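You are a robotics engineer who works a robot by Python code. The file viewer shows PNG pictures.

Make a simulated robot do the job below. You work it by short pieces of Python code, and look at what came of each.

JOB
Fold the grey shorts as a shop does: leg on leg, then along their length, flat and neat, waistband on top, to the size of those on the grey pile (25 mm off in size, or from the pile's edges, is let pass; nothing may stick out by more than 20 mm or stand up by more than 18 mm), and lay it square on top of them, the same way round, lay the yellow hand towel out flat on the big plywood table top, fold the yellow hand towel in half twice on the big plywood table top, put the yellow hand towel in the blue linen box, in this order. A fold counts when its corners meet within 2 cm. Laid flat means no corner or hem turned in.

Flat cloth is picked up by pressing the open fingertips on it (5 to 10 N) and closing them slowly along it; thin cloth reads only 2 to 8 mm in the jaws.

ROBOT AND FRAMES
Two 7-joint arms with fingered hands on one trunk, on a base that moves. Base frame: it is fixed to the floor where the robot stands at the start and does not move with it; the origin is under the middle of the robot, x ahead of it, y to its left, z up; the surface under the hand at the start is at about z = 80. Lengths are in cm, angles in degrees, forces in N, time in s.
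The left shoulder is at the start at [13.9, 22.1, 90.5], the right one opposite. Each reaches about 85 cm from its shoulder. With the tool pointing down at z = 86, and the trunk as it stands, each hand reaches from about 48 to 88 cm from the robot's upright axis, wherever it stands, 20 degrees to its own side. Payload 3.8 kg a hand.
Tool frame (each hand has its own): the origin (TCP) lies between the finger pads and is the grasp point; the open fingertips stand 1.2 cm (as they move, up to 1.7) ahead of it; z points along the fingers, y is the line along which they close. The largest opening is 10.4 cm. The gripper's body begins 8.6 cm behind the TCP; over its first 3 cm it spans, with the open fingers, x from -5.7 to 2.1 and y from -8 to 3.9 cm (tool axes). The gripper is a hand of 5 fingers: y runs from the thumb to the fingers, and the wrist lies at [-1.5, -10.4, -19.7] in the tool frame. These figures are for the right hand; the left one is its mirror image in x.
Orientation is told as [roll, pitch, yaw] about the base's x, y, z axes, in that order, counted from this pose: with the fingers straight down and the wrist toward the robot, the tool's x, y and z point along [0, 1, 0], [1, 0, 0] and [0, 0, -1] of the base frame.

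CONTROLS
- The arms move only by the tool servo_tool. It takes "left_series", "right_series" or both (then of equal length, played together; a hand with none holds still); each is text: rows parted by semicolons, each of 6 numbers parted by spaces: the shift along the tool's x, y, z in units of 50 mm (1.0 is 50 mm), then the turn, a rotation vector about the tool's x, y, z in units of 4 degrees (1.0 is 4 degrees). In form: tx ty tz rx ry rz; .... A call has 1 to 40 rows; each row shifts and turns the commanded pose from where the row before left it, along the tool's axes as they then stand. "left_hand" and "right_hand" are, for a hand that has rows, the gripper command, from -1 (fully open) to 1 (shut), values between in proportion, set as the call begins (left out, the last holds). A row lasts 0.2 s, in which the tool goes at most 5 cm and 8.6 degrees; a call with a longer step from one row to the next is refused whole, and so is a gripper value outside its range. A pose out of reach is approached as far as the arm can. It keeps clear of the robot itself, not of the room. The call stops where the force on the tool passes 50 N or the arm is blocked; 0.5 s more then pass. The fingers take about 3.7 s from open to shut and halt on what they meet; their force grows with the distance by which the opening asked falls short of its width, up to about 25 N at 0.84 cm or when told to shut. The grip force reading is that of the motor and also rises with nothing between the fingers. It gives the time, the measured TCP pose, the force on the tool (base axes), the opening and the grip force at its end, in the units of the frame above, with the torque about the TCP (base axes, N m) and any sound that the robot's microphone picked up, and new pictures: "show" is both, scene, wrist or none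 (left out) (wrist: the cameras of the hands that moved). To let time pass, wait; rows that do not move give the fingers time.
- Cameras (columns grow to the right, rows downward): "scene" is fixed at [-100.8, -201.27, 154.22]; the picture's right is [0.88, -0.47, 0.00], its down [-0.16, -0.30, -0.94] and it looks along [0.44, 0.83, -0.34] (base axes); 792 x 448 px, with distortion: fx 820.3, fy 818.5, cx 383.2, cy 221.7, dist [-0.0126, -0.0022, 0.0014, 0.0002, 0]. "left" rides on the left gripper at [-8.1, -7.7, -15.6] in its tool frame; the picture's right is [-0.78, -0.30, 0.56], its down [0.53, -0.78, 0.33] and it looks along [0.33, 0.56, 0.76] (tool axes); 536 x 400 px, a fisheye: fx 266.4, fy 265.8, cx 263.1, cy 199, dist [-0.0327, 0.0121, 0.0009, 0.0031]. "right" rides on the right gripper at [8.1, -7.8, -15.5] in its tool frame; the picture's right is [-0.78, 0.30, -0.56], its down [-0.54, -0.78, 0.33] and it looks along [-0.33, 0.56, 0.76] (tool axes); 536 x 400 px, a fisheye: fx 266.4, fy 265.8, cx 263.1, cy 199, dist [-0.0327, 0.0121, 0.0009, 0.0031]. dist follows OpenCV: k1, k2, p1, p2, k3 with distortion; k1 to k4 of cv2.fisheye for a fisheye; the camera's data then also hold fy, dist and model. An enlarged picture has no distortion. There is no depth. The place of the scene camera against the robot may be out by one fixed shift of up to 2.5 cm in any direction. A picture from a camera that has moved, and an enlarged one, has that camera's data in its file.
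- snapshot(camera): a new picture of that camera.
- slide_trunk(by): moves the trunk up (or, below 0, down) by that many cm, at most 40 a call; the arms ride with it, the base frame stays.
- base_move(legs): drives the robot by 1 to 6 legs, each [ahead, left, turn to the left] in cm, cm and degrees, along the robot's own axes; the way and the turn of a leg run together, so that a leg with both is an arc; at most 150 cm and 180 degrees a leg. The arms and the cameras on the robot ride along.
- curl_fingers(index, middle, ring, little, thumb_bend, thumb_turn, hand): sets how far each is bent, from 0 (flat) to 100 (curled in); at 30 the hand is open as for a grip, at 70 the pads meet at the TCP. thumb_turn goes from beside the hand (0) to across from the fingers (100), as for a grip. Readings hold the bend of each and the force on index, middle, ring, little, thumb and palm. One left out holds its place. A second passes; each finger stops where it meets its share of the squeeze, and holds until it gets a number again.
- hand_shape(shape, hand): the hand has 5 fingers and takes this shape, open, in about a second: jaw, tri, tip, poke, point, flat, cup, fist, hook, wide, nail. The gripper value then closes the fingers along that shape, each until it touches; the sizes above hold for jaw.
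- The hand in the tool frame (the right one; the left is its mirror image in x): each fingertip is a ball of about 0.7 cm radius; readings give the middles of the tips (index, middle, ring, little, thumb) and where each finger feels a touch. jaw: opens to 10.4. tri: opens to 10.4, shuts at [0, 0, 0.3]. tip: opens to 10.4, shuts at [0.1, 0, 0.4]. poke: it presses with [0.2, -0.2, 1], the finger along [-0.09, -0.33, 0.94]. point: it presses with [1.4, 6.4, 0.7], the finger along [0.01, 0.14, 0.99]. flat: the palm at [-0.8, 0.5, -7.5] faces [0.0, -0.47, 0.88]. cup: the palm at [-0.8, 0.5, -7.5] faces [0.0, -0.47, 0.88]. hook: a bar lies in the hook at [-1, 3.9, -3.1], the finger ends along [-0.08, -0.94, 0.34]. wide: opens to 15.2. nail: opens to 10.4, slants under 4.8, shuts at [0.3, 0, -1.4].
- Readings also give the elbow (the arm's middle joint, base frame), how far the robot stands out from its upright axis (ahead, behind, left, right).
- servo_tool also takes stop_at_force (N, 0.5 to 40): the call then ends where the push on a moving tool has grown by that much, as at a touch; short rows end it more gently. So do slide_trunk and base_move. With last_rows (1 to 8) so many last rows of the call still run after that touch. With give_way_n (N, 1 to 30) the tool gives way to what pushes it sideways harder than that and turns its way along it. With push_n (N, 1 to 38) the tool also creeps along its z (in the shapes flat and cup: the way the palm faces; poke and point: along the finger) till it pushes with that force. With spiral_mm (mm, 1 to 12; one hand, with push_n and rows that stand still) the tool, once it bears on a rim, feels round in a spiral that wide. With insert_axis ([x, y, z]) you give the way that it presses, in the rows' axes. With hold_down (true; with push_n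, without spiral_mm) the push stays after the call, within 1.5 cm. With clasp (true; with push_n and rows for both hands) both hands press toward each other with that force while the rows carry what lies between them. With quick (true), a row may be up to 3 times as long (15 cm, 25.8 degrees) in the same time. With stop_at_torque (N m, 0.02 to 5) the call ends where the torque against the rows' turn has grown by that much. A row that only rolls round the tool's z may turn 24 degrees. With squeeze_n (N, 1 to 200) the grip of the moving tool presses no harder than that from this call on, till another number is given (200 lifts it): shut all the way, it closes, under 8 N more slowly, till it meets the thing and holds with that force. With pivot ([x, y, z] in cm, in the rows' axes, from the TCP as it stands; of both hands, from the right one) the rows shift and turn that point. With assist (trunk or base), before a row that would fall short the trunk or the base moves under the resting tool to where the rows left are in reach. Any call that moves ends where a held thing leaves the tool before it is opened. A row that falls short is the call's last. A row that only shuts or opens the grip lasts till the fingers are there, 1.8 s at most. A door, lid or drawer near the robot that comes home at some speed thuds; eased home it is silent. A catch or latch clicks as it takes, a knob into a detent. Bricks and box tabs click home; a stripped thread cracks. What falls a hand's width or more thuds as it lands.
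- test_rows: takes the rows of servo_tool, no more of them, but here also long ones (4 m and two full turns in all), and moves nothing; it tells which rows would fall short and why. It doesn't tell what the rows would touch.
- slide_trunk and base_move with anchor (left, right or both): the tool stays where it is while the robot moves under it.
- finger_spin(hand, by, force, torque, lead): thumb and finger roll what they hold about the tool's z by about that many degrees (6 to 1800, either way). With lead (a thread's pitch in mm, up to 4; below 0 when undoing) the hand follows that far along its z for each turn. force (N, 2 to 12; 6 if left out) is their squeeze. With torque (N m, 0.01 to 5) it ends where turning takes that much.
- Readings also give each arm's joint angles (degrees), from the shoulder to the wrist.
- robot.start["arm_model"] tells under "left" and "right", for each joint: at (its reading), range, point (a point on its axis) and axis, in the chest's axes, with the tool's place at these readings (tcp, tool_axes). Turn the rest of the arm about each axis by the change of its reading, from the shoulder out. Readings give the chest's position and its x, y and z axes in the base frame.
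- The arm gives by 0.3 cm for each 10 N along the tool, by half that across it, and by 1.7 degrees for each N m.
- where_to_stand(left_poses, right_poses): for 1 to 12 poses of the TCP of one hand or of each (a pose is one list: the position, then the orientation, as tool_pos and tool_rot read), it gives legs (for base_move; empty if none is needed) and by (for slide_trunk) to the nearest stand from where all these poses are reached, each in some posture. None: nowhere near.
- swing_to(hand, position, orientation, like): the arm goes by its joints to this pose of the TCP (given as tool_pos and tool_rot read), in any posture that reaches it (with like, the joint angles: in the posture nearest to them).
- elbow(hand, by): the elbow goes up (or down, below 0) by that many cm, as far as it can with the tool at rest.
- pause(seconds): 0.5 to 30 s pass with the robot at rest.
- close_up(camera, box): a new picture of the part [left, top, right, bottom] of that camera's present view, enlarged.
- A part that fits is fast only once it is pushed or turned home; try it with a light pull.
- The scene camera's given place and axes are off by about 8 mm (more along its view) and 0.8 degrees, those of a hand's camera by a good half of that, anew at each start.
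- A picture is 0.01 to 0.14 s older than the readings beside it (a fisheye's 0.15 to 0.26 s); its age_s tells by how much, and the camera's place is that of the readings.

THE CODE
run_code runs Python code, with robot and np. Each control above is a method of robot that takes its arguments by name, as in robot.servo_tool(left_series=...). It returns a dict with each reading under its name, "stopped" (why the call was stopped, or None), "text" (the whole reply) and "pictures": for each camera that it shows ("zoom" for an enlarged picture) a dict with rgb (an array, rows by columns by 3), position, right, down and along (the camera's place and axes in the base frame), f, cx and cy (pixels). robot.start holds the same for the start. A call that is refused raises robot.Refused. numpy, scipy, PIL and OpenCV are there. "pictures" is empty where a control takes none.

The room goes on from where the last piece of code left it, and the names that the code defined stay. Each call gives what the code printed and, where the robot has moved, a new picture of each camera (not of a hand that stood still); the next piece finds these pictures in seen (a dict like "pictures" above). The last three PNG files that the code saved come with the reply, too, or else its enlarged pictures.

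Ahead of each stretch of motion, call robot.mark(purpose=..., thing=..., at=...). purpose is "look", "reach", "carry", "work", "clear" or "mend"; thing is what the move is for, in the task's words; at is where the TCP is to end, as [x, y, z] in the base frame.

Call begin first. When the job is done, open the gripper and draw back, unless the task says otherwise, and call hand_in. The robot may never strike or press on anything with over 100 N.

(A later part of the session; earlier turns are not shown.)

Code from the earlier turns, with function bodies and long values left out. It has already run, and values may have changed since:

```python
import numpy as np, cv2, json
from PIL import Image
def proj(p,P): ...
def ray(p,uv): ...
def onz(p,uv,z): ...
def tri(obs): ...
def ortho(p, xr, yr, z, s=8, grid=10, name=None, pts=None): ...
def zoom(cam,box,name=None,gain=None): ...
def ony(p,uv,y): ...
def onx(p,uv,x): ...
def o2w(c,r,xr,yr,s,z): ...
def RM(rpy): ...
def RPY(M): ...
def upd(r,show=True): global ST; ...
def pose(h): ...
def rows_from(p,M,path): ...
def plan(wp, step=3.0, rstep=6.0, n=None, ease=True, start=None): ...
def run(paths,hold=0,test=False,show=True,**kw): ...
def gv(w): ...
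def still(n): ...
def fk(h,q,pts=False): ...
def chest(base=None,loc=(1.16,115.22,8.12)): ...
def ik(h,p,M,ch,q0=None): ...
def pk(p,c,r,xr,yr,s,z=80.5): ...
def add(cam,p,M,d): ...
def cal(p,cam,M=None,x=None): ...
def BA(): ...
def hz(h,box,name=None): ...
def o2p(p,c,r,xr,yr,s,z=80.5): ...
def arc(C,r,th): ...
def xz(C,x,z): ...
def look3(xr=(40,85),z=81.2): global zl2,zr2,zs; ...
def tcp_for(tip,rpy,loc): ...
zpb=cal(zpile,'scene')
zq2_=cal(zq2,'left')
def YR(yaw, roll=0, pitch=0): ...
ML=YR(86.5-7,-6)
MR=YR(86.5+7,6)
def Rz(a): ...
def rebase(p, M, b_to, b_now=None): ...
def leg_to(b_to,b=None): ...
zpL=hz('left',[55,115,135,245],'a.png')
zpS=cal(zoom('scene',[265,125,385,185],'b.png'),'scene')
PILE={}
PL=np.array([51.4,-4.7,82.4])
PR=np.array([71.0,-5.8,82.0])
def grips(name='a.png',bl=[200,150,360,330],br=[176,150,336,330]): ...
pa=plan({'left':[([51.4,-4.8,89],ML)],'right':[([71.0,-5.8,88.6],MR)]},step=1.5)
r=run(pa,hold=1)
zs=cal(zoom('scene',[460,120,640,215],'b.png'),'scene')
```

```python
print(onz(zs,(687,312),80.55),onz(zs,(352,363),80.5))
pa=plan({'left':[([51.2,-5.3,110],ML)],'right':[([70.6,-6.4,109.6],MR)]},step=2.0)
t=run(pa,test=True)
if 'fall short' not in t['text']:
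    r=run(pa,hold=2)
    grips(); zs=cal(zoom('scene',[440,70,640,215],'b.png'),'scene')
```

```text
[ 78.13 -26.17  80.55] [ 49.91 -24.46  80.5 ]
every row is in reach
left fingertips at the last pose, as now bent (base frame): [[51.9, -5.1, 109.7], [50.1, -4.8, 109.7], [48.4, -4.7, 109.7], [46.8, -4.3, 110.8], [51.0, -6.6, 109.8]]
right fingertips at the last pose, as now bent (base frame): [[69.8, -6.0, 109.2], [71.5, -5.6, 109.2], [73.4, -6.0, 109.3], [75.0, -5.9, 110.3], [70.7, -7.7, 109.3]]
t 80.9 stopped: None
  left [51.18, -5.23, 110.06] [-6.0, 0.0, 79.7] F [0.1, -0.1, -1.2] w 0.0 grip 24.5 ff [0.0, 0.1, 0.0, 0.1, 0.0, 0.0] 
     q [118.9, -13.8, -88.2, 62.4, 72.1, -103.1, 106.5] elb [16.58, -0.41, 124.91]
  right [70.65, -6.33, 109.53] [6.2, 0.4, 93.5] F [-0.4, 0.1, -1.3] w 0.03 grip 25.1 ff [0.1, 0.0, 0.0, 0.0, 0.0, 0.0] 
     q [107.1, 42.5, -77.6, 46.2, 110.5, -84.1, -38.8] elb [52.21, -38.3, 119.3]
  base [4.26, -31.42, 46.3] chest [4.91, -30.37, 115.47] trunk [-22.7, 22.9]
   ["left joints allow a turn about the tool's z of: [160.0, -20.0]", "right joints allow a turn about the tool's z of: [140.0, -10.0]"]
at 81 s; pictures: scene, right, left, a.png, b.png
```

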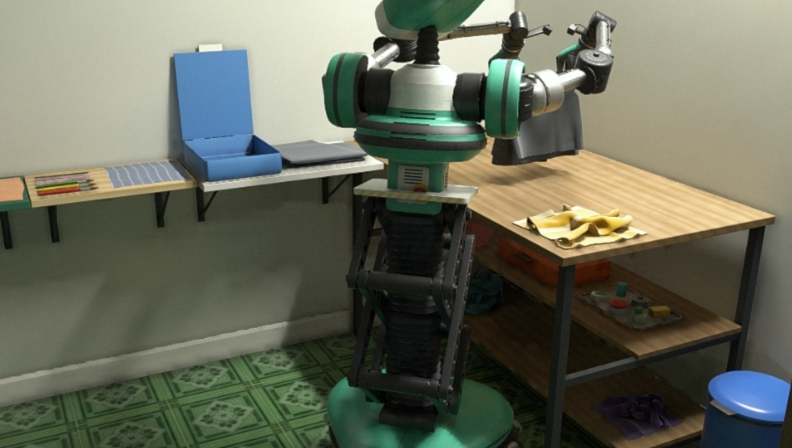

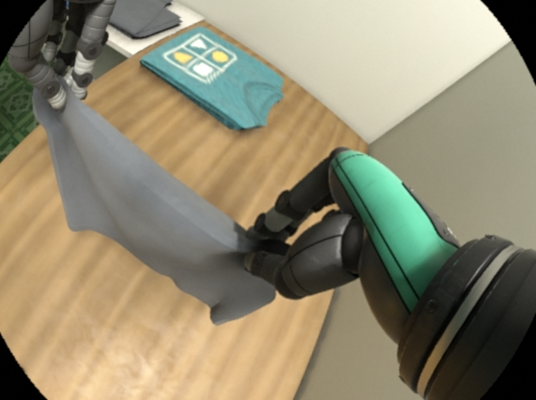

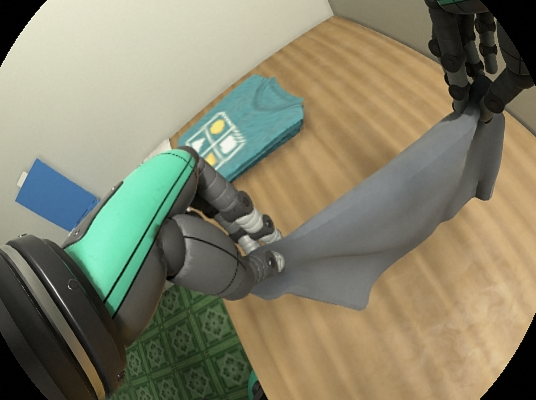

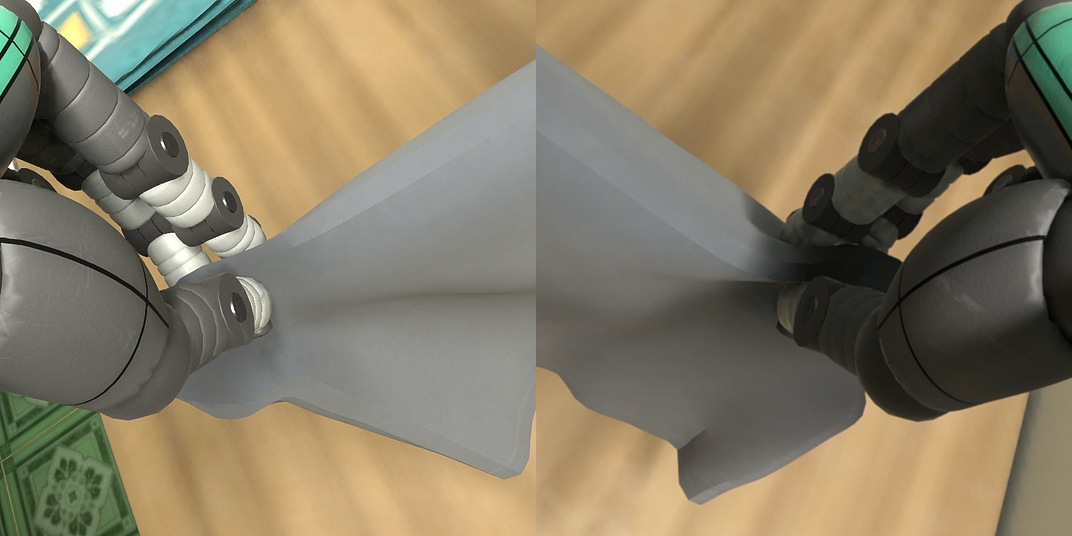

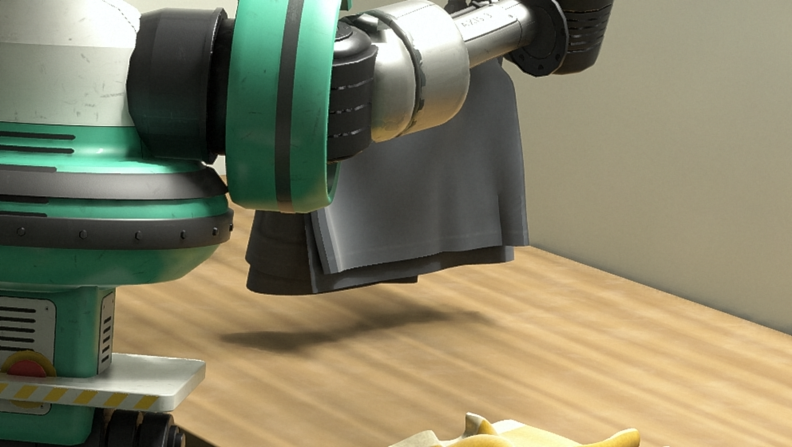

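```python
for nm,uv,y in(('waist inner leg',(252,290),-3.5),('waist outer leg',(247,259),-3.0),('hem inner leg in',(312,293),-6),('hem outer leg in',(330,273),-8),('hem inner leg out',(513,260),-6),('hem outer leg out',(528,244),-8)): print(nm,ony(zs,uv,y))
zbx=cal(zoom('scene',[160,35,310,195],'a.png'),'scene')
ortho(zbx,(-45,5),(25,75),80.1,12,name='b.png',grid=5)
B2=[6,-8,87]
ML2=YR(86.6-7,-6,-10); MR2=YR(86.6+7,6,-10)
ch=chest(B2)
for y,z,pt in((50,114,-10),(62.5,107,-20),(50,95,-40),(39.3,85.3,-60),(30,90,-60)):
    print(y,z,ik('left',[1.3+(y-39)*0.06,y+0.5,z],YR(79.6,-6,pt),ch)[:3],'\n      ',ik('right',[20.8+(y-39)*0.06,y-0.6,z],YR(93.6,6,pt),ch)[:3])
```

```text
waist inner leg [47.98 -3.5  86.24]
waist outer leg [47.52 -3.   89.4 ]
hem inner leg in [53.65 -6.   85.83]
hem outer leg in [54.18 -8.   88.33]
hem inner leg out [80.14 -6.   86.11]
hem outer leg out [80.18 -8.   88.31]
50 114 (array([113.,  40., -80., 100.,  70., -74.,  57.]), 0.0, array([-31.29,  22.28, 121.26])) 
       (array([108.,  48., -75., 103.,  70., -75.,  51.]), 0.0, array([ 49.16,  16.09, 119.26]))
62.5 107 (array([104.,  32., -87.,  81.,  55., -52.,  54.]), 0.0, array([-27.49,  25.01, 117.48])) 
       (array([ 92.,  38., -70.,  83.,  51., -57.,  43.]), 0.0, array([ 45.26,  19.84, 113.05]))
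50 95 (array([ 87.,  50., -98., 120.,  -7., -58., 100.]), 0.0, array([-35.36,  19.66, 110.17])) 
       (array([ 16.,  18., -15., 122.,   3., -49.,  22.]), 0.0, array([36.89,  2.31, 87.33]))
39.3 85.3 (array([  68.,   47., -116.,  119.,  -59.,  -81.,  122.]), 0.0, array([-34.54,  17.36, 102.62])) 
       (array([ 29.,  59., -74., 121., 107.,  60., -61.]), 0.0, array([52.16,  1.73, 98.53]))
30 90 (array([  60.,   55., -116.,  138.,  -67.,  -88.,  109.]), 0.0, array([-37.35,  13.63, 102.  ])) 
       (array([ 29.,  69., -85., 140., 103.,  72., -67.]), 0.0, array([ 54.82,  -0.59, 102.5 ]))
at 81 s; pictures: a.png, b.png
```

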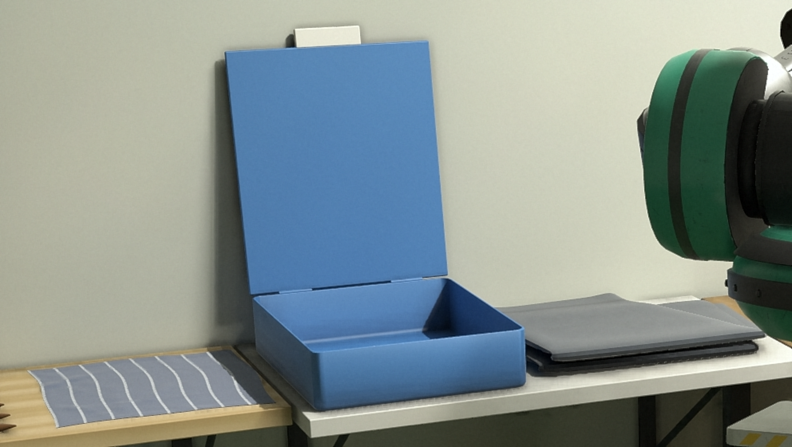

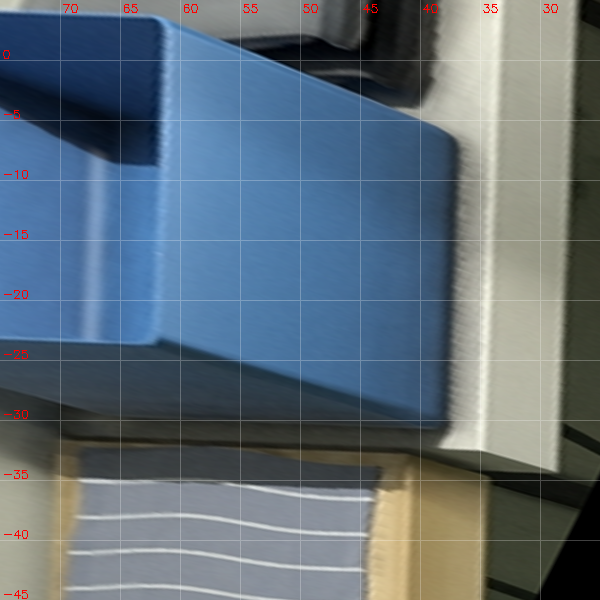

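```python
zs=cal(zoom('scene',[480,115,600,180],'a.png',(0,170)),'scene')
zl2=hz('left',[250,90,520,330],'b.png'); zr2=hz('right',[20,80,290,340],'c.png')
```

```text
at 81 s; pictures: a.png, b.png, c.png
```

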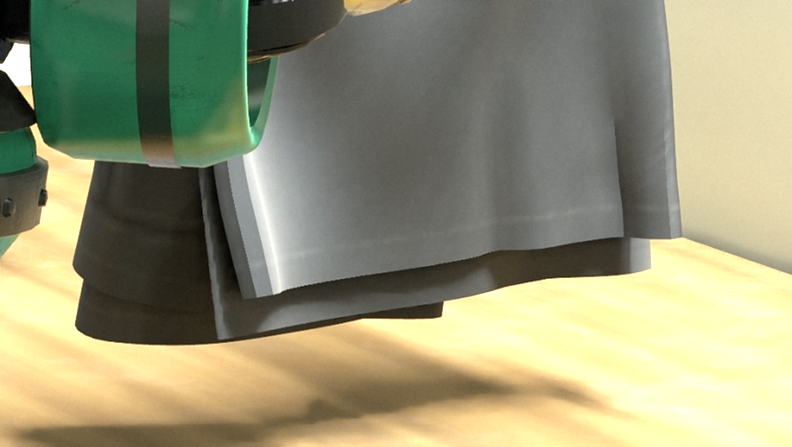

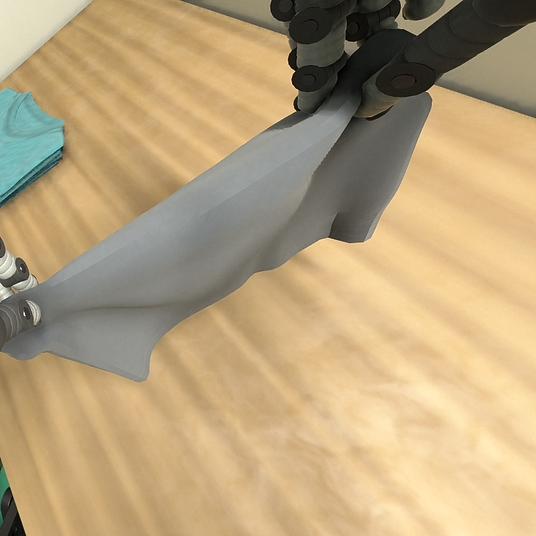

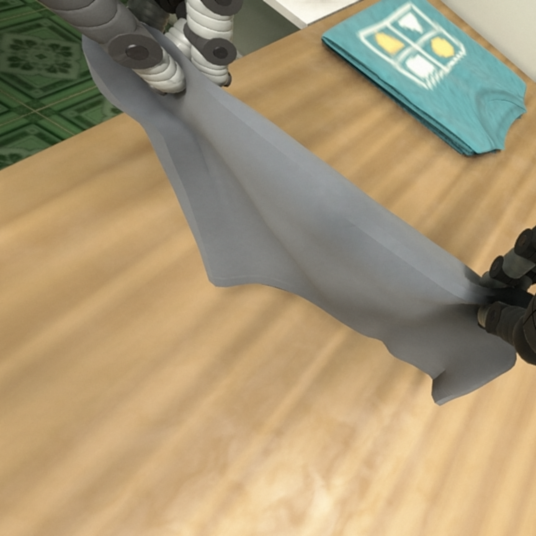

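```python
zpR=hz('right',[85,0,215,50],'a.png')
ortho(zpR,(-10,35),(28,70),82.7,16,name='b.png',grid=5)
ortho(zpL,(-10,35),(28,70),82.7,16,name='c.png',grid=5)
```

```text
at 81 s; pictures: a.png, b.png, c.png
```

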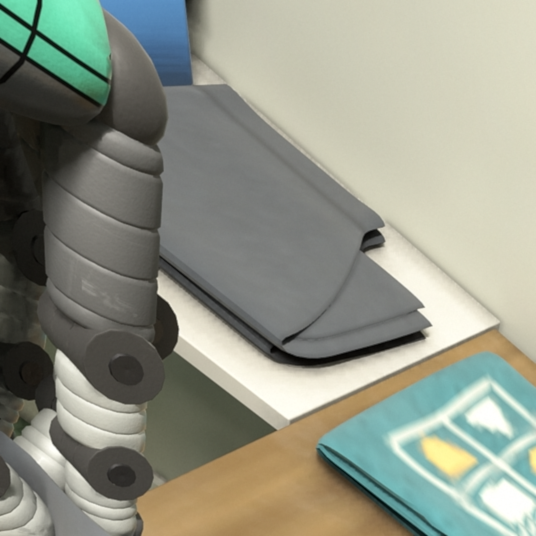

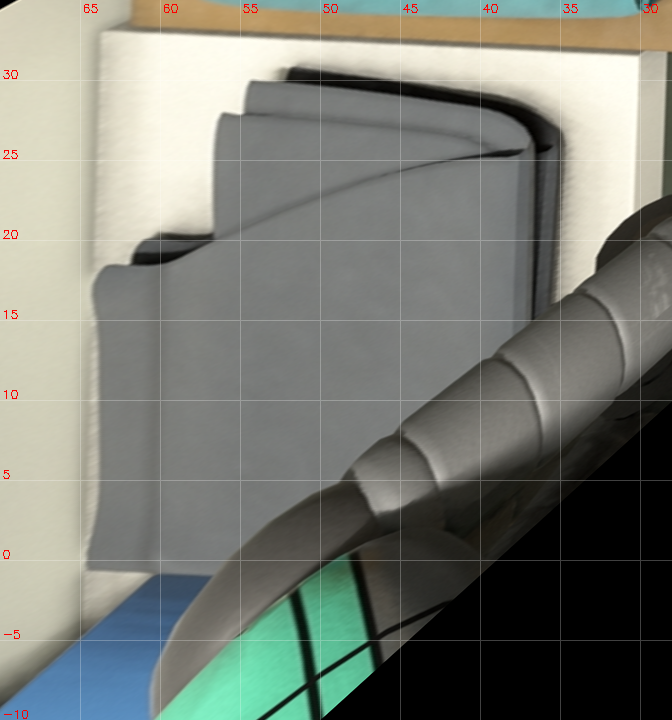

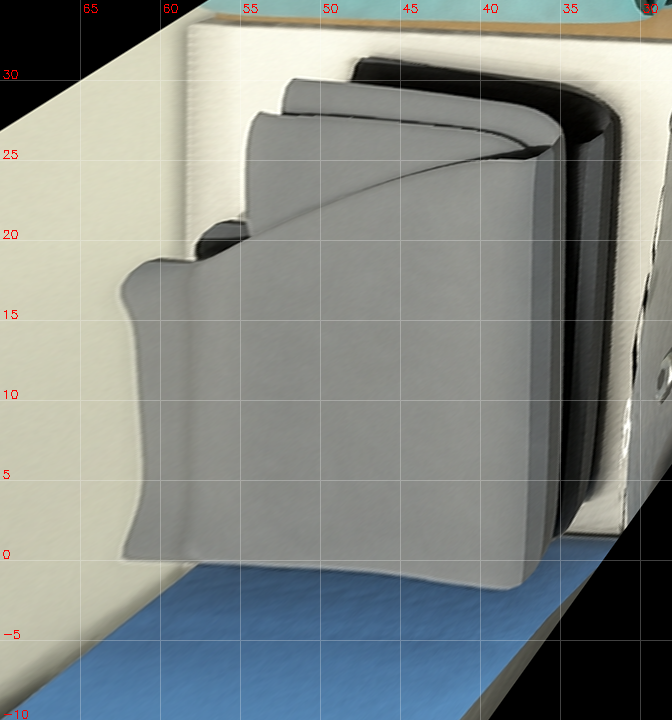

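```python
for k,l in (('waist outer',[(zpL,(296,116)),(zpS,(313,123)),(zpR,(384,224))]),('waist inner',[(zpL,(156,250)),(zpR,(227,85))]),
            ('hem top',[(zpL,(377,83)),(zpS,(534,140)),(zpR,(425,307)),(zq2_,(41,423))]),('hem low',[(zpL,(399,78)),(zpS,(574,148)),(zpR,(431,324)),(zq2_,(52,387))]),
            ('front right',[(zpL,(371,249)),(zpR,(281,344)),(zq2_,(262,427)),(zpb,(627,188))]),('shelf back right',[(zpL,(424,8)),(zpS,(525,137)),(zpR,(500,322))])):
    print(k,*tri(l))
```

```text
waist outer [17.24 64.61 82.05] [0.52, 0.38, 0.35]
waist inner [-3.66 67.98 80.89] [0.32, 0.32]
hem top [26.95 56.96 81.88] [0.35, 0.2, 0.62, 0.38]
hem low [28.73 55.62 81.55] [0.28, 0.18, 0.52, 0.36]
front right [25.22 36.69 82.48] [0.33, 0.7, 0.71, 0.18]
shelf back right [31.18 67.25 79.93] [0.51, 0.49, 0.69]
at 81 s; pictures: none, as the robot has not moved
```

```python
uy=np.array([np.sin(np.radians(3.4)),np.cos(np.radians(3.4)),0]); ux=np.array([uy[1],-uy[0],0])
GL=np.array([1.5,40.4,0]); GR=GL+19.45*ux
def lay(d,z,pt,roll=6,toe=7):
    return {'left':(GL+uy*d+[0,0,z+0.25],YR(86.6-toe,-roll,pt)),'right':(GR+uy*d+[0,0,z-0.25],YR(86.6+toe,roll,pt))}
def seq(l): return {h:[a[h] for a in l] for h in('left','right')}
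LAY=[lay(12,113,-15),lay(21,110,-22),lay(22.3,106.5,-25),lay(18,103,-28),lay(9,94,-42),lay(0,85.2,-56)]
for B2 in([6,-9,87],[6,-13,87]):
    w={h:[rebase(*a,B2) for a in seq(LAY)[h]] for h in('left','right')}
    pa=plan(w,step=4,rstep=8); print(B2,len(pa['left']),w['left'][0][0],w['right'][0][0]); t=run(pa,test=True)
```

```text
[6, -9, 87] 21 [ 41.41  17.58 113.25] [ 55.38   4.05 112.75]
every row is in reach
left fingertips at the last pose, as now bent (base frame): [[33.9, 8.7, 85.5], [32.8, 10.1, 85.5], [31.6, 11.3, 85.2], [29.9, 12.1, 86.0], [32.8, 8.5, 84.2]]
right fingertips at the last pose, as now bent (base frame): [[46.8, -3.6, 85.1], [48.2, -4.6, 85.3], [49.4, -6.0, 84.9], [50.2, -7.6, 85.5], [46.7, -5.0, 83.7]]
[6, -13, 87] 22 [ 44.02  20.62 113.25] [ 57.99   7.08 112.75]
every row is in reach
left fingertips at the last pose, as now bent (base frame): [[36.4, 11.7, 85.5], [35.4, 13.1, 85.5], [34.1, 14.4, 85.2], [32.5, 15.1, 86.0], [35.3, 11.6, 84.2]]
right fingertips at the last pose, as now bent (base frame): [[49.4, -0.6, 85.1], [50.9, -1.5, 85.3], [52.1, -3.0, 84.9], [52.8, -4.6, 85.5], [49.3, -1.9, 83.6]]
at 81 s; pictures: scene
```

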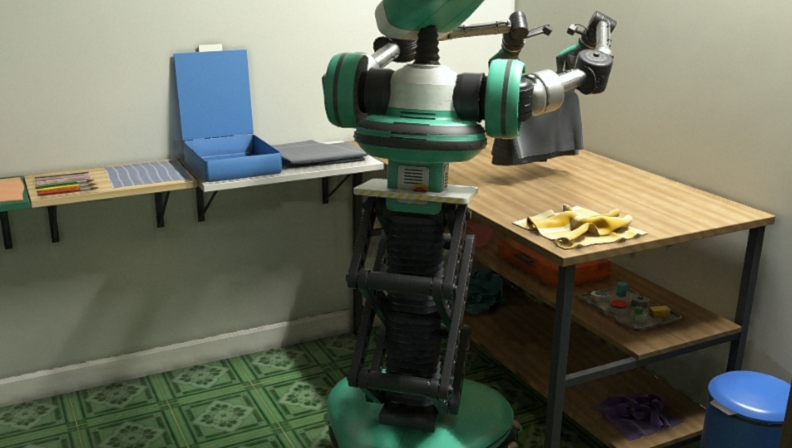

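```python
B2=[6,-11,87]
robot.mark(purpose='carry',thing='grey shorts',at=[21,39.3,85])
a=lay(12,113,-15)
pa=plan({h:[rebase(*a[h],B2)] for h in a},step=2.2,rstep=4)
r=run(pa)
r=upd(robot.base_move(legs=[leg_to(B2)]))
zs=cal(zoom('scene',[250,40,400,190],'c.png'),'scene')
zl2=hz('left',[150,100,536,400]); ortho(zl2,(-12,36),(25,70),82.4,14,name='a.png',grid=5)
zr2=hz('right',[0,100,386,400]); ortho(zr2,(-12,36),(25,70),82.4,14,name='b.png',grid=5)
```

```text
t 84.9 stopped: None
  left [42.7, 19.07, 113.28] [-5.9, -15.3, 38.8] F [1.7, -2.0, -0.8] w 0.0 grip 24.7 ff [0.0, 0.1, 0.1, 0.0, 0.1, 0.0] 
     q [114.5, 38.2, -87.6, 94.2, 66.0, -64.2, 56.7] elb [-3.31, 15.81, 122.09]
  right [56.64, 5.64, 112.86] [6.0, -15.3, 53.0] F [-1.8, 1.7, -1.4] w 0.0 grip 25.0 ff [0.0, 0.0, 0.0, 0.0, 0.0, 0.0] 
     q [114.1, 46.6, -87.7, 97.2, 68.1, -62.0, 52.0] elb [52.21, -40.69, 121.2]
  base [4.26, -31.42, 46.2] chest [4.9, -30.35, 115.45] trunk [-22.7, 22.9]
   ["left joints allow a turn about the tool's z of: [110.0, -110.0]", "right joints allow a turn about the tool's z of: [120.0, -110.0]"]
t 87.7 stopped: None
  left [3.2, 52.54, 113.26] [-6.0, -15.0, 78.7] F [2.5, -0.4, -1.3] w 0.0 grip 24.8 ff [0.0, 0.0, 0.0, 0.1, 0.1, 0.0] 
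     q [114.5, 38.2, -87.5, 94.1, 66.3, -64.4, 56.6] elb [-29.89, 20.5, 122.08]
  right [22.57, 51.11, 112.75] [6.0, -15.2, 92.8] F [-2.6, 0.2, -1.3] w 0.0 grip 24.9 ff [0.1, 0.1, 0.1, 0.0, 0.1, 0.1] 
     q [114.1, 46.7, -87.7, 97.3, 68.1, -62.0, 52.1] elb [48.9, 12.6, 121.2]
  base [5.94, -10.98, 85.9] chest [5.85, -9.59, 115.45] trunk [-22.7, 22.9]
at 88 s; pictures: scene, right, left, c.png, a.png, b.png
```

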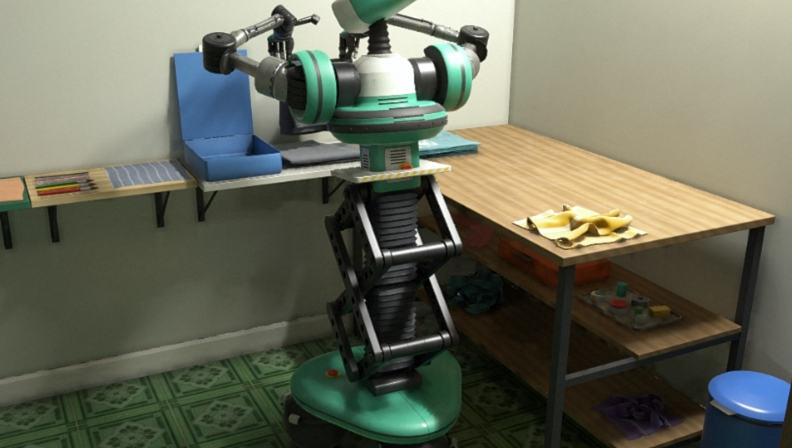

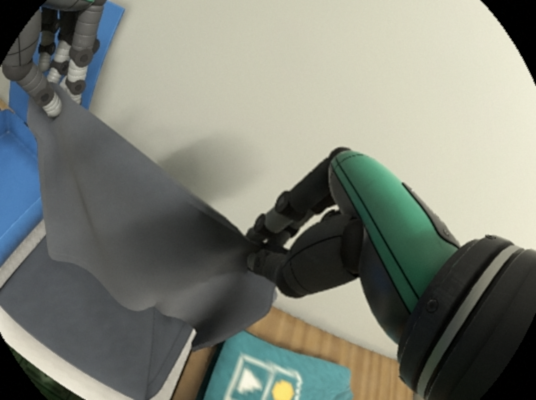

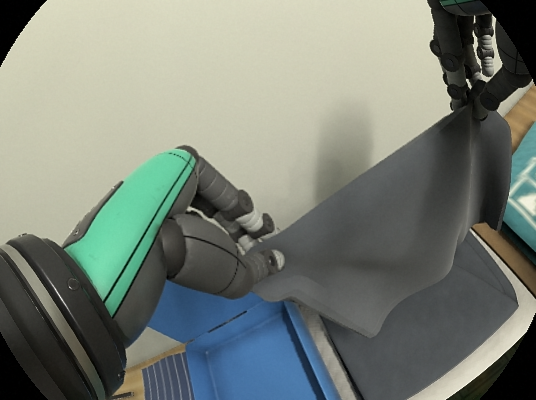

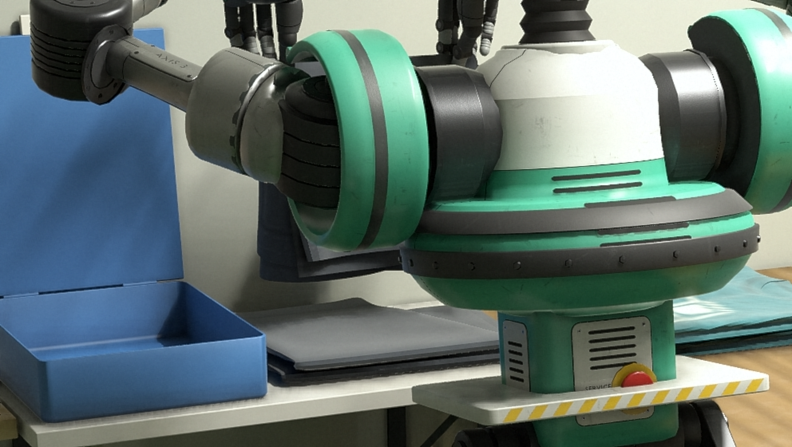

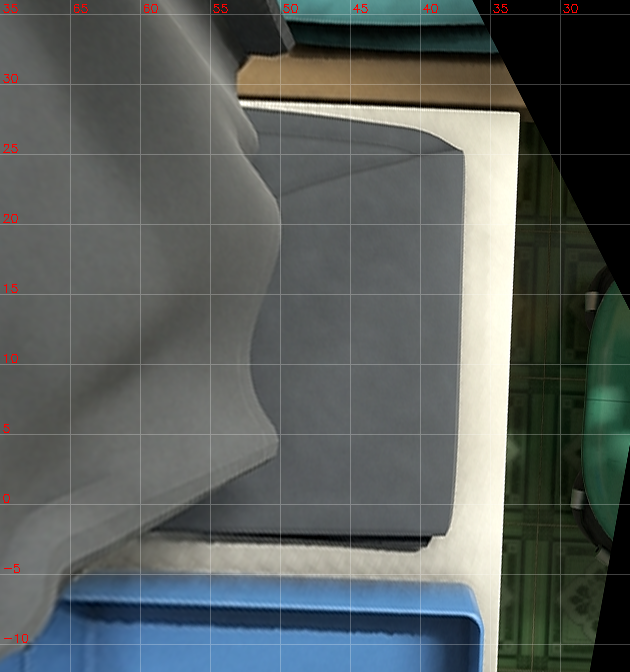

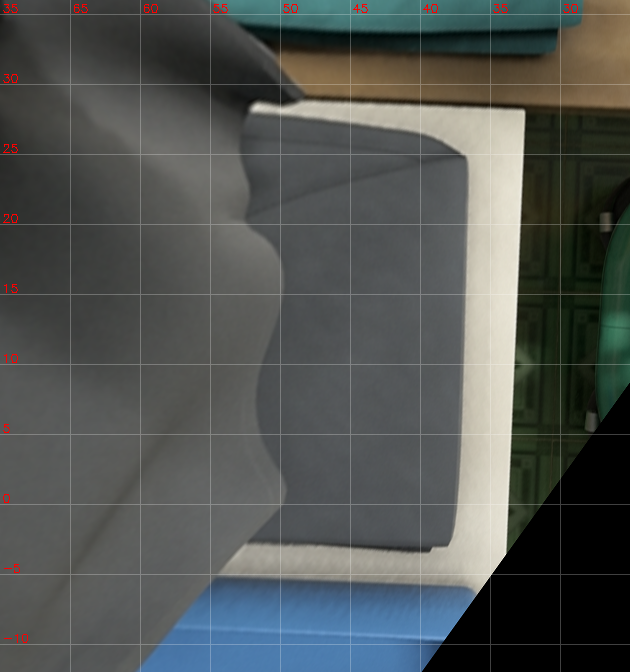

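```python
Ls=cal(seen['left'],'left'); Rs=cal(seen['right'],'right')
print('outer corner',tri([(Ls,(500,230)),(Rs,(195,349))]))
print('inner corner',tri([(Ls,(372,337)),(Rs,(50,257))]))
a=hz('left',[330,90,536,340],'a.png'); b=hz('right',[30,180,300,380],'b.png')
```

```text
outer corner (array([26.7 , 46.55, 92.75]), [0.17, 0.17])
inner corner (array([ 4.63, 47.23, 93.1 ]), [0.1, 0.1])
at 91 s; pictures: a.png, b.png
```

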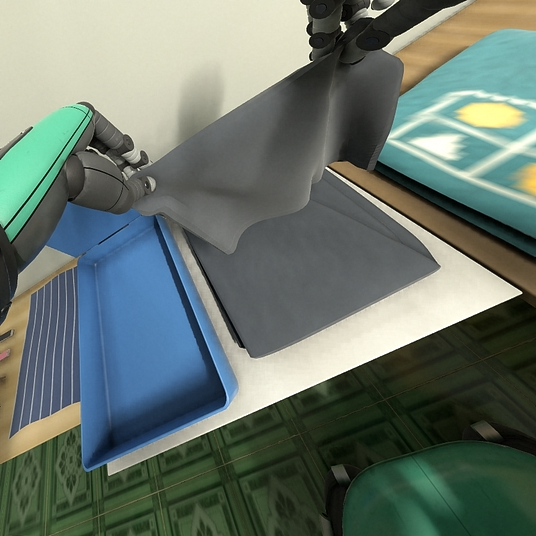

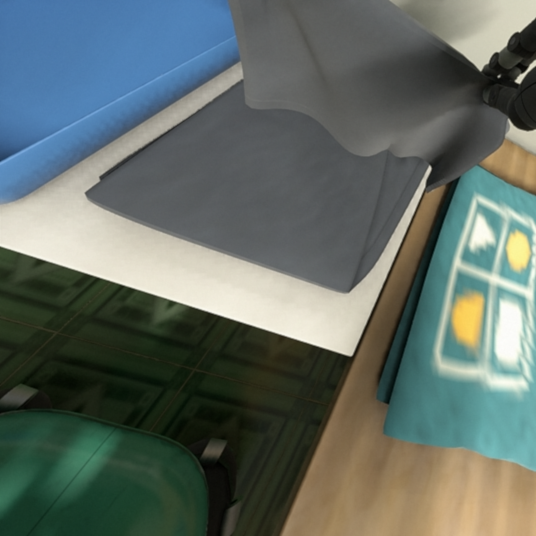

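```python
AN=2.4
uy=np.array([np.sin(np.radians(AN)),np.cos(np.radians(AN)),0]); ux=np.array([uy[1],-uy[0],0])
GL=np.array([1.3,40.5,0]); GR=GL+19.25*ux
def lay(d,z,pt,roll=6,toe=6):
    return {'left':(GL+uy*d+[0,0,z+0.25],YR(90-AN-toe,-roll,pt)),'right':(GR+uy*d+[0,0,z-0.25],YR(90-AN+toe,roll,pt))}
pa=plan(seq([lay(22,108.3,-38)]),step=1.5,rstep=3)
t=run(pa,test=True)
if 'fall short' not in t['text']:
    r=run(pa,hold=2)
    zs=cal(zoom('scene',[260,90,380,180],'c.png'),'scene')
    a=hz('left',[240,90,536,400],'a.png'); b=hz('right',[0,90,300,400],'b.png')
```

```text
every row is in reach
left fingertips at the last pose, as now bent (base frame): [[3.2, 62.8, 108.5], [1.4, 63.1, 108.4], [-0.3, 63.0, 108.3], [-2.0, 62.7, 109.3], [2.5, 61.6, 107.6]]
right fingertips at the last pose, as now bent (base frame): [[20.8, 62.0, 108.1], [22.6, 62.5, 108.2], [24.3, 62.1, 107.9], [26.0, 61.5, 108.8], [21.8, 60.8, 107.1]]
t 93.4 stopped: None
  left [2.34, 62.35, 108.6] [-6.0, -37.9, 81.3] F [1.3, -0.8, -1.1] w 0.0 grip 25.5 ff [0.1, 0.0, 0.0, 0.0, 0.0, 0.0] 
     q [101.7, 37.2, -91.0, 88.4, 26.2, -44.1, 76.9] elb [-29.4, 21.7, 116.6]
  right [21.51, 61.59, 108.16] [5.8, -38.0, 93.7] F [-1.2, -0.2, -1.4] w 0.0 grip 25.1 ff [0.1, 0.0, 0.0, 0.0, 0.1, 0.1] 
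     q [99.4, 40.3, -88.7, 87.3, 28.7, -38.3, 71.0] elb [46.51, 15.59, 115.69]
  base [5.95, -11.0, 85.9] chest [5.93, -9.71, 115.51] trunk [-22.7, 22.9]
   ["left joints allow a turn about the tool's z of: [30.0, -120.0]", "right joints allow a turn about the tool's z of: [120.0, -20.0]"]
at 94 s; pictures: scene, right, left, c.png, a.png, b.png
```

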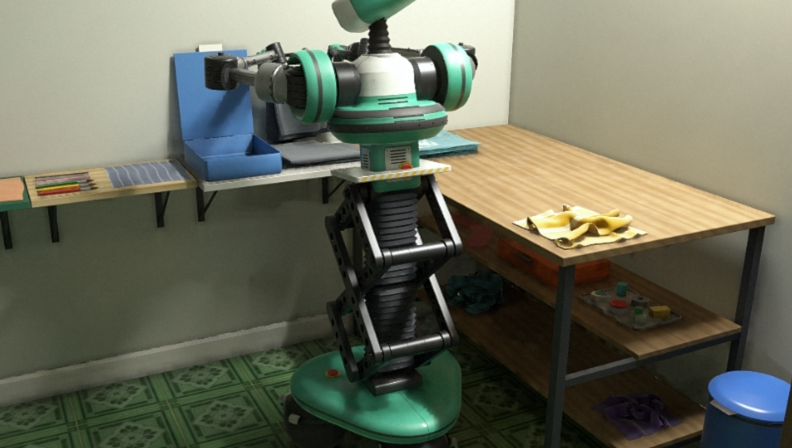

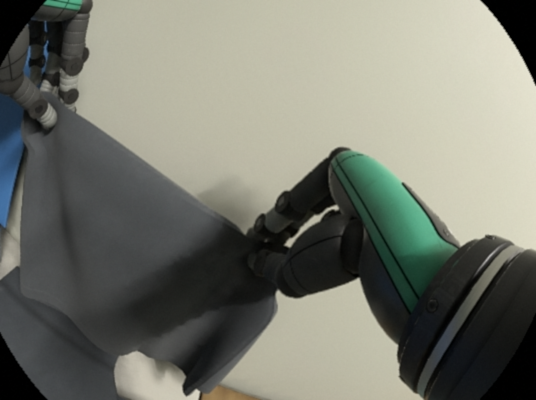

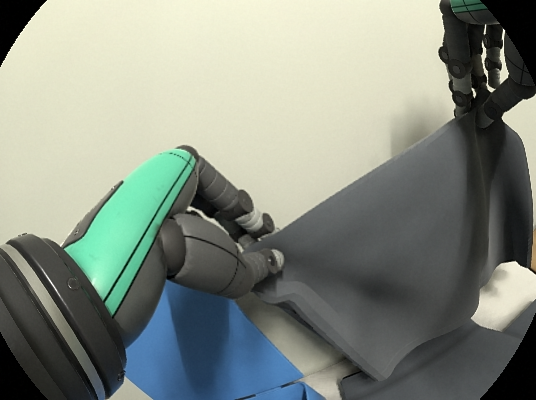

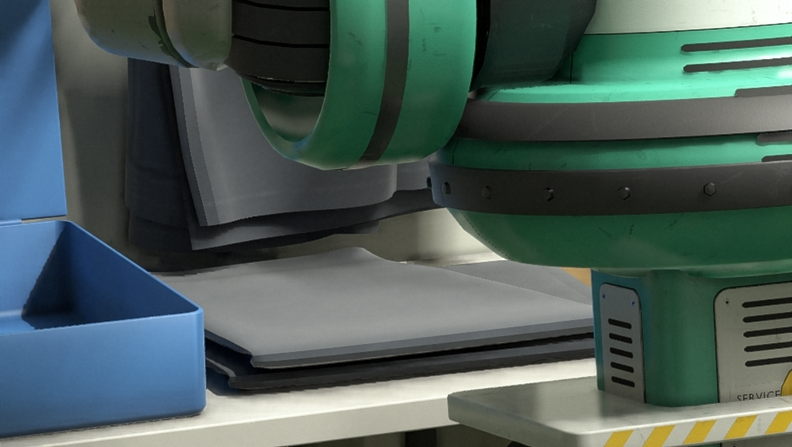

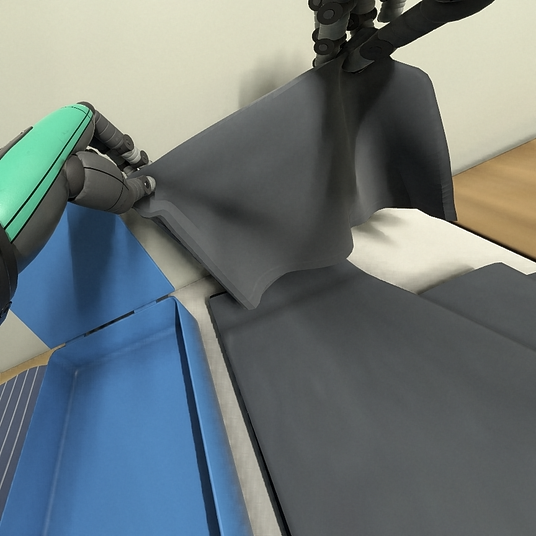

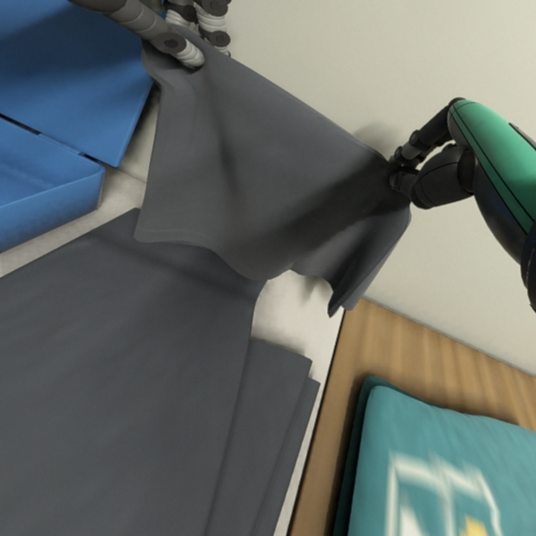

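```python
print('inner corner',tri([(a,(252,309)),(b,(137,240))]))
print('outer corner',tri([(a,(445,219)),(b,(331,317))]))
print('mid bulge',tri([(a,(349,258)),(b,(272,279))]))
print('pile far left',tri([(a,(208,297)),(b,(137,208))]))
print('pile hem',tri([(a,(500,263)),(b,(311,358))]))
print('pile waist/hem cross',tri([(a,(417,293)),(b,(251,338))]))
print('scene: waist end',ony(zs,(132,262),64),'inner hem',ony(zs,(193,248),61),'outer hem',ony(zs,(205,226),58.5))
```

```text
inner corner (array([ 4.1 , 58.52, 88.86]), [0.19, 0.19])
outer corner (array([25.83, 58.86, 87.25]), [0.29, 0.29])
mid bulge (array([17.24, 61.26, 84.54]), [0.18, 0.18])
pile far left (array([-0.92, 63.36, 85.19]), [0.34, 0.34])
pile hem (array([25.56, 55.88, 84.8 ]), [0.14, 0.14])
pile waist/hem cross (array([18.53, 56.12, 84.85]), [0.26, 0.26])
scene: waist end [-0.62 64.   83.48] inner hem [ 2.86 61.   84.78] outer hem [ 2.83 58.5  86.91]
at 94 s; pictures: none, as the robot has not moved
```

```python
pts=[(23.4,107.6,-38),(19,102.8,-41),(14.5,98.1,-44),(10.3,93.9,-47),(6.6,90.4,-50),(3.7,87.9,-53),(1.6,86.3,-55),(0.3,85.6,-56),(-0.2,85.4,-56)]
pa=seq([lay(*p) for p in pts])
t=run(pa,test=True)
if 'fall short' not in t['text']:
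    r=run(pa,hold=2,quick=True)
    zs=cal(zoom('scene',[260,110,380,185],'c.png'),'scene')
    a=hz('left',[200,30,536,330],'a.png'); b=hz('right',[0,30,330,330],'b.png')
```

```text
every row is in reach
left fingertips at the last pose, as now bent (base frame): [[2.2, 40.9, 85.7], [0.5, 41.2, 85.6], [-1.3, 41.1, 85.3], [-3.0, 40.5, 86.1], [1.5, 40.0, 84.4]]
right fingertips at the last pose, as now bent (base frame): [[19.8, 39.9, 85.2], [21.5, 40.4, 85.5], [23.3, 40.1, 85.0], [25.0, 39.2, 85.6], [20.8, 39.1, 83.9]]
t 96.5 stopped: None
  left [1.35, 40.39, 85.69] [-5.9, -56.3, 81.6] F [0.3, 2.1, 2.5] w 0.0 grip 25.3 ff [0.1, 0.1, 0.0, 0.1, 0.0, 0.1] 
     q [61.3, 49.0, -102.6, 117.7, -53.3, -73.5, 116.6] elb [-34.82, 13.81, 101.59]
  right [20.56, 39.59, 85.2] [6.6, -56.2, 92.9] F [-0.3, 2.2, 2.2] w 0.0 grip 25.0 ff [0.0, 0.0, 0.0, 0.0, 0.0, 0.1] 
     q [51.3, 56.5, -91.4, 117.5, -60.2, -61.9, 120.3] elb [51.81, 3.8, 101.31]
  base [5.95, -10.99, 85.9] chest [5.94, -9.69, 115.4] trunk [-22.7, 22.9]
   ["left joints allow a turn about the tool's z of: [110.0, -160.0]", "right joints allow a turn about the tool's z of: [180.0, -110.0]"]
at 97 s; pictures: scene, right, left, c.png, a.png, b.png
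```

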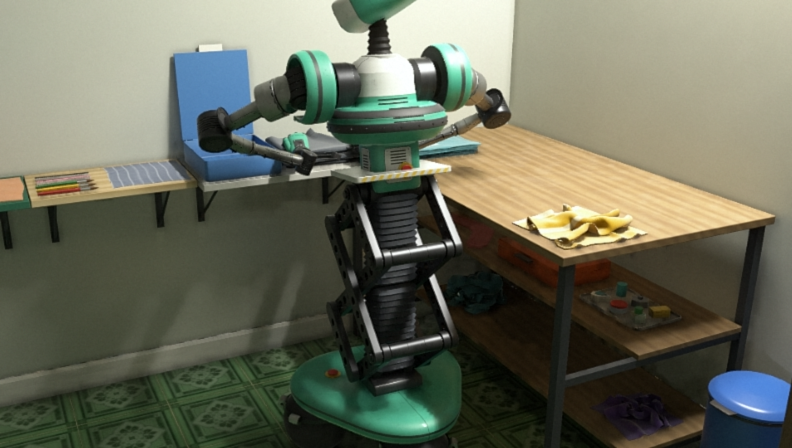

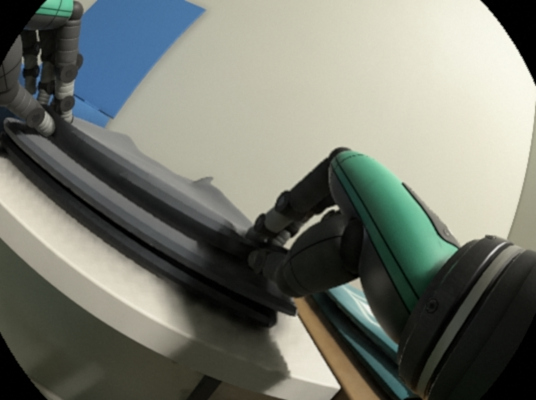

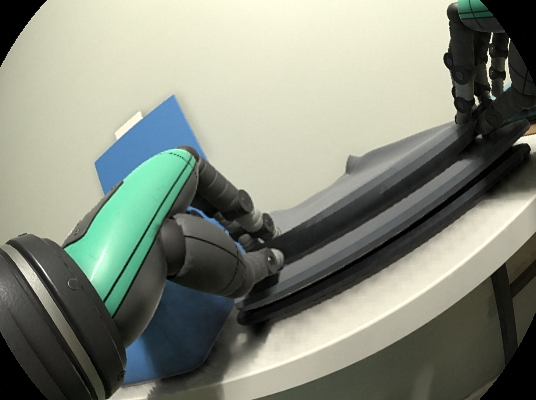

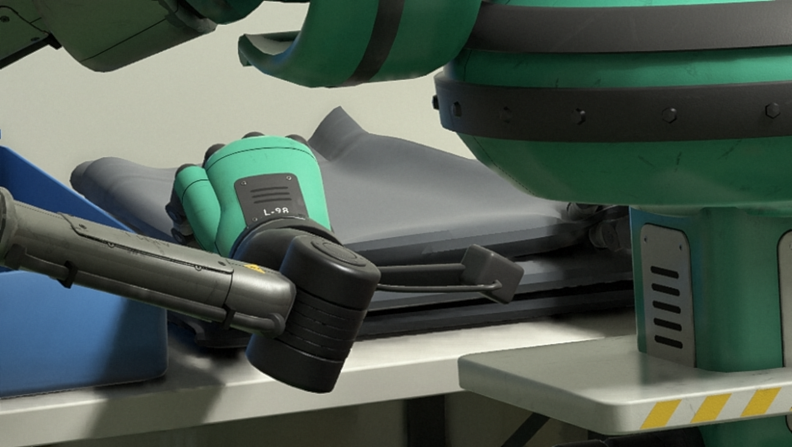

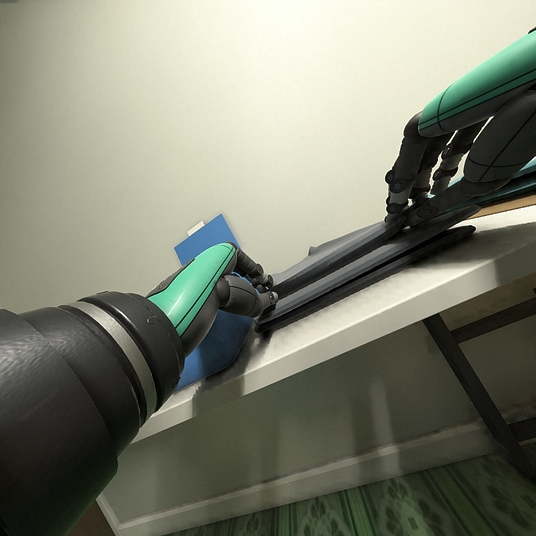

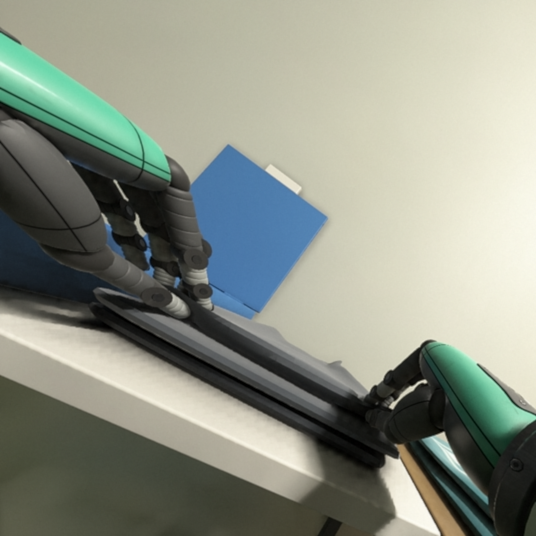

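```python
robot.mark(purpose='clear',thing='grey shorts',at=[20.5,33,96])
pa=seq([lay(-0.1,85.75,-56),lay(0,86.1,-56),lay(0.1,86.4,-56),lay(0.1,86.5,-56),lay(0.1,86.5,-56)])
r=run(pa,left_hand=gv(2.8),right_hand=gv(2.8),show=False)
pa=plan(seq([lay(-3,86.4,-56),lay(-6.5,87.5,-53),lay(-6.5,93,-38),lay(-2,97,-18)]),step=2.2,rstep=5)
t=run(pa,test=True)
if 'fall short' not in t['text']:
    r=run(pa,hold=1)
    zs=cal(zoom('scene',[260,110,380,185],'c.png'),'scene')
    a=hz('left',[200,30,536,380],'a.png'); b=hz('right',[0,30,330,380],'b.png')
```

```text
left hand would fall short: row 8 (row 8: joint 4 at its end (1 is at the shoulder); short by 0.5 cm and 1.0 degrees; another posture of the arm reaches the last pose; with assist the robot looks for a place from which the rows are in reach)
right hand would fall short: row 8, 9 (row 8: joint 4 at its end (1 is at the shoulder); short by 0.9 cm and 3.0 degrees; another posture of the arm reaches the last pose; with assist the robot looks for a place from which the rows are in reach)
left fingertips at the last pose, as now bent (base frame): [[2.2, 40.6, 97.5], [0.5, 41.0, 97.4], [-1.2, 41.1, 97.6], [-2.9, 41.2, 98.6], [1.0, 36.6, 96.3]]
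right fingertips at the last pose, as now bent (base frame): [[19.7, 39.8, 97.2], [21.3, 40.0, 96.9], [23.1, 40.1, 97.1], [24.7, 40.0, 98.2], [20.5, 35.7, 95.8]]
at 98 s; pictures: scene, right, left
```

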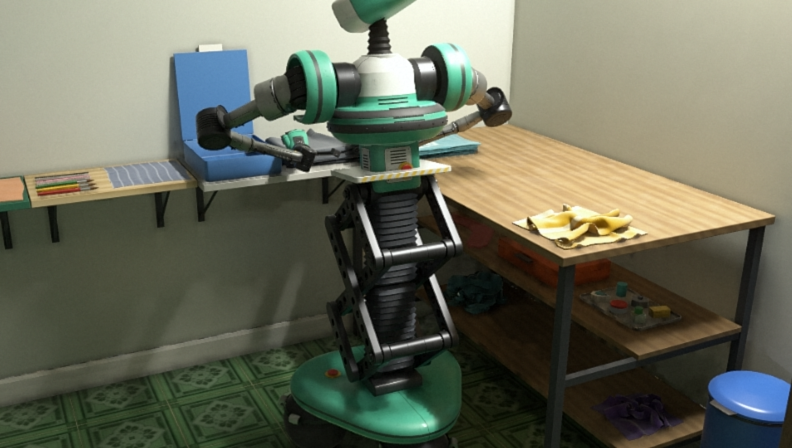

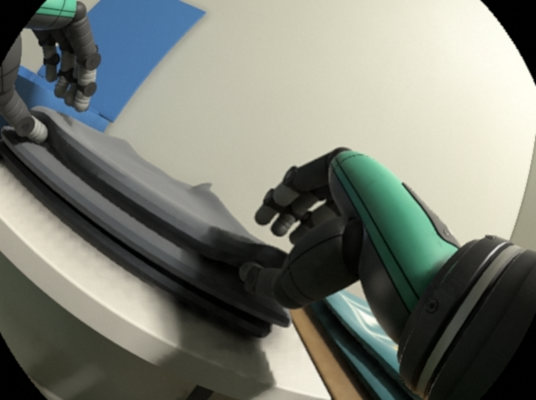

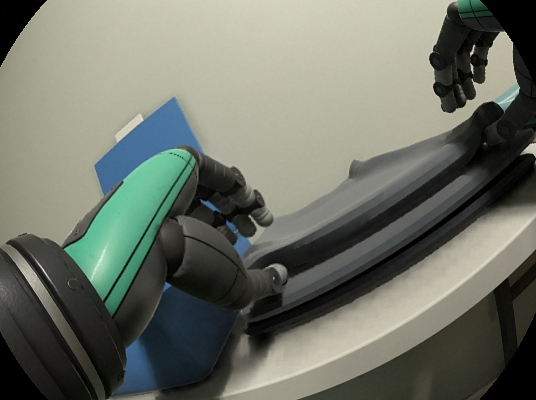

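```python
pa=plan(seq([lay(-2.5,86.4,-56),lay(-4.3,87.3,-55),lay(-3.8,92,-49),lay(1,97,-32),lay(6,99,-12)]),step=2.2,rstep=5)
t=run(pa,test=True)
if 'fall short' not in t['text']:
    r=run(pa,hold=1)
    zs=cal(zoom('scene',[260,110,380,185],'c.png'),'scene')
    a=hz('left',[200,60,536,400],'a.png'); b=hz('right',[0,60,330,400],'b.png')
```

```text
every row is in reach
left fingertips at the last pose, as now bent (base frame): [[2.5, 48.6, 99.3], [0.8, 48.9, 99.1], [-0.9, 49.0, 99.3], [-2.5, 49.3, 100.4], [1.3, 44.5, 98.4]]
right fingertips at the last pose, as now bent (base frame): [[20.0, 47.8, 98.9], [21.7, 47.9, 98.6], [23.4, 48.1, 98.9], [25.0, 48.1, 99.9], [20.9, 43.6, 98.0]]
t 101.8 stopped: None
  left [1.51, 46.53, 99.24] [-6.0, -11.7, 81.5] F [-0.2, -0.4, 0.3] w 2.76 grip 0.0 ff [0.0, 0.0, 0.0, 0.1, 0.2, 0.0] 
     q [91.7, 47.1, -81.0, 113.4, 46.2, -68.5, 68.8] elb [-33.7, 18.91, 113.0]
  right [20.71, 45.63, 98.75] [5.9, -11.9, 93.5] F [-0.1, -0.4, -0.1] w 3.0 grip 0.1 ff [0.0, 0.0, 0.0, 0.0, 0.0, 0.0] 
     q [87.4, 51.7, -76.9, 113.5, 48.0, -64.4, 61.3] elb [50.71, 11.29, 111.9]
  base [5.95, -11.0, 85.9] chest [5.93, -9.71, 115.48] trunk [-22.7, 22.9]
   ["left joints allow a turn about the tool's z of: [210.0, -120.0]", "right joints allow a turn about the tool's z of: [130.0, -200.0]"]
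at 102 s; pictures: scene, right, left, c.png, a.png, b.png
```

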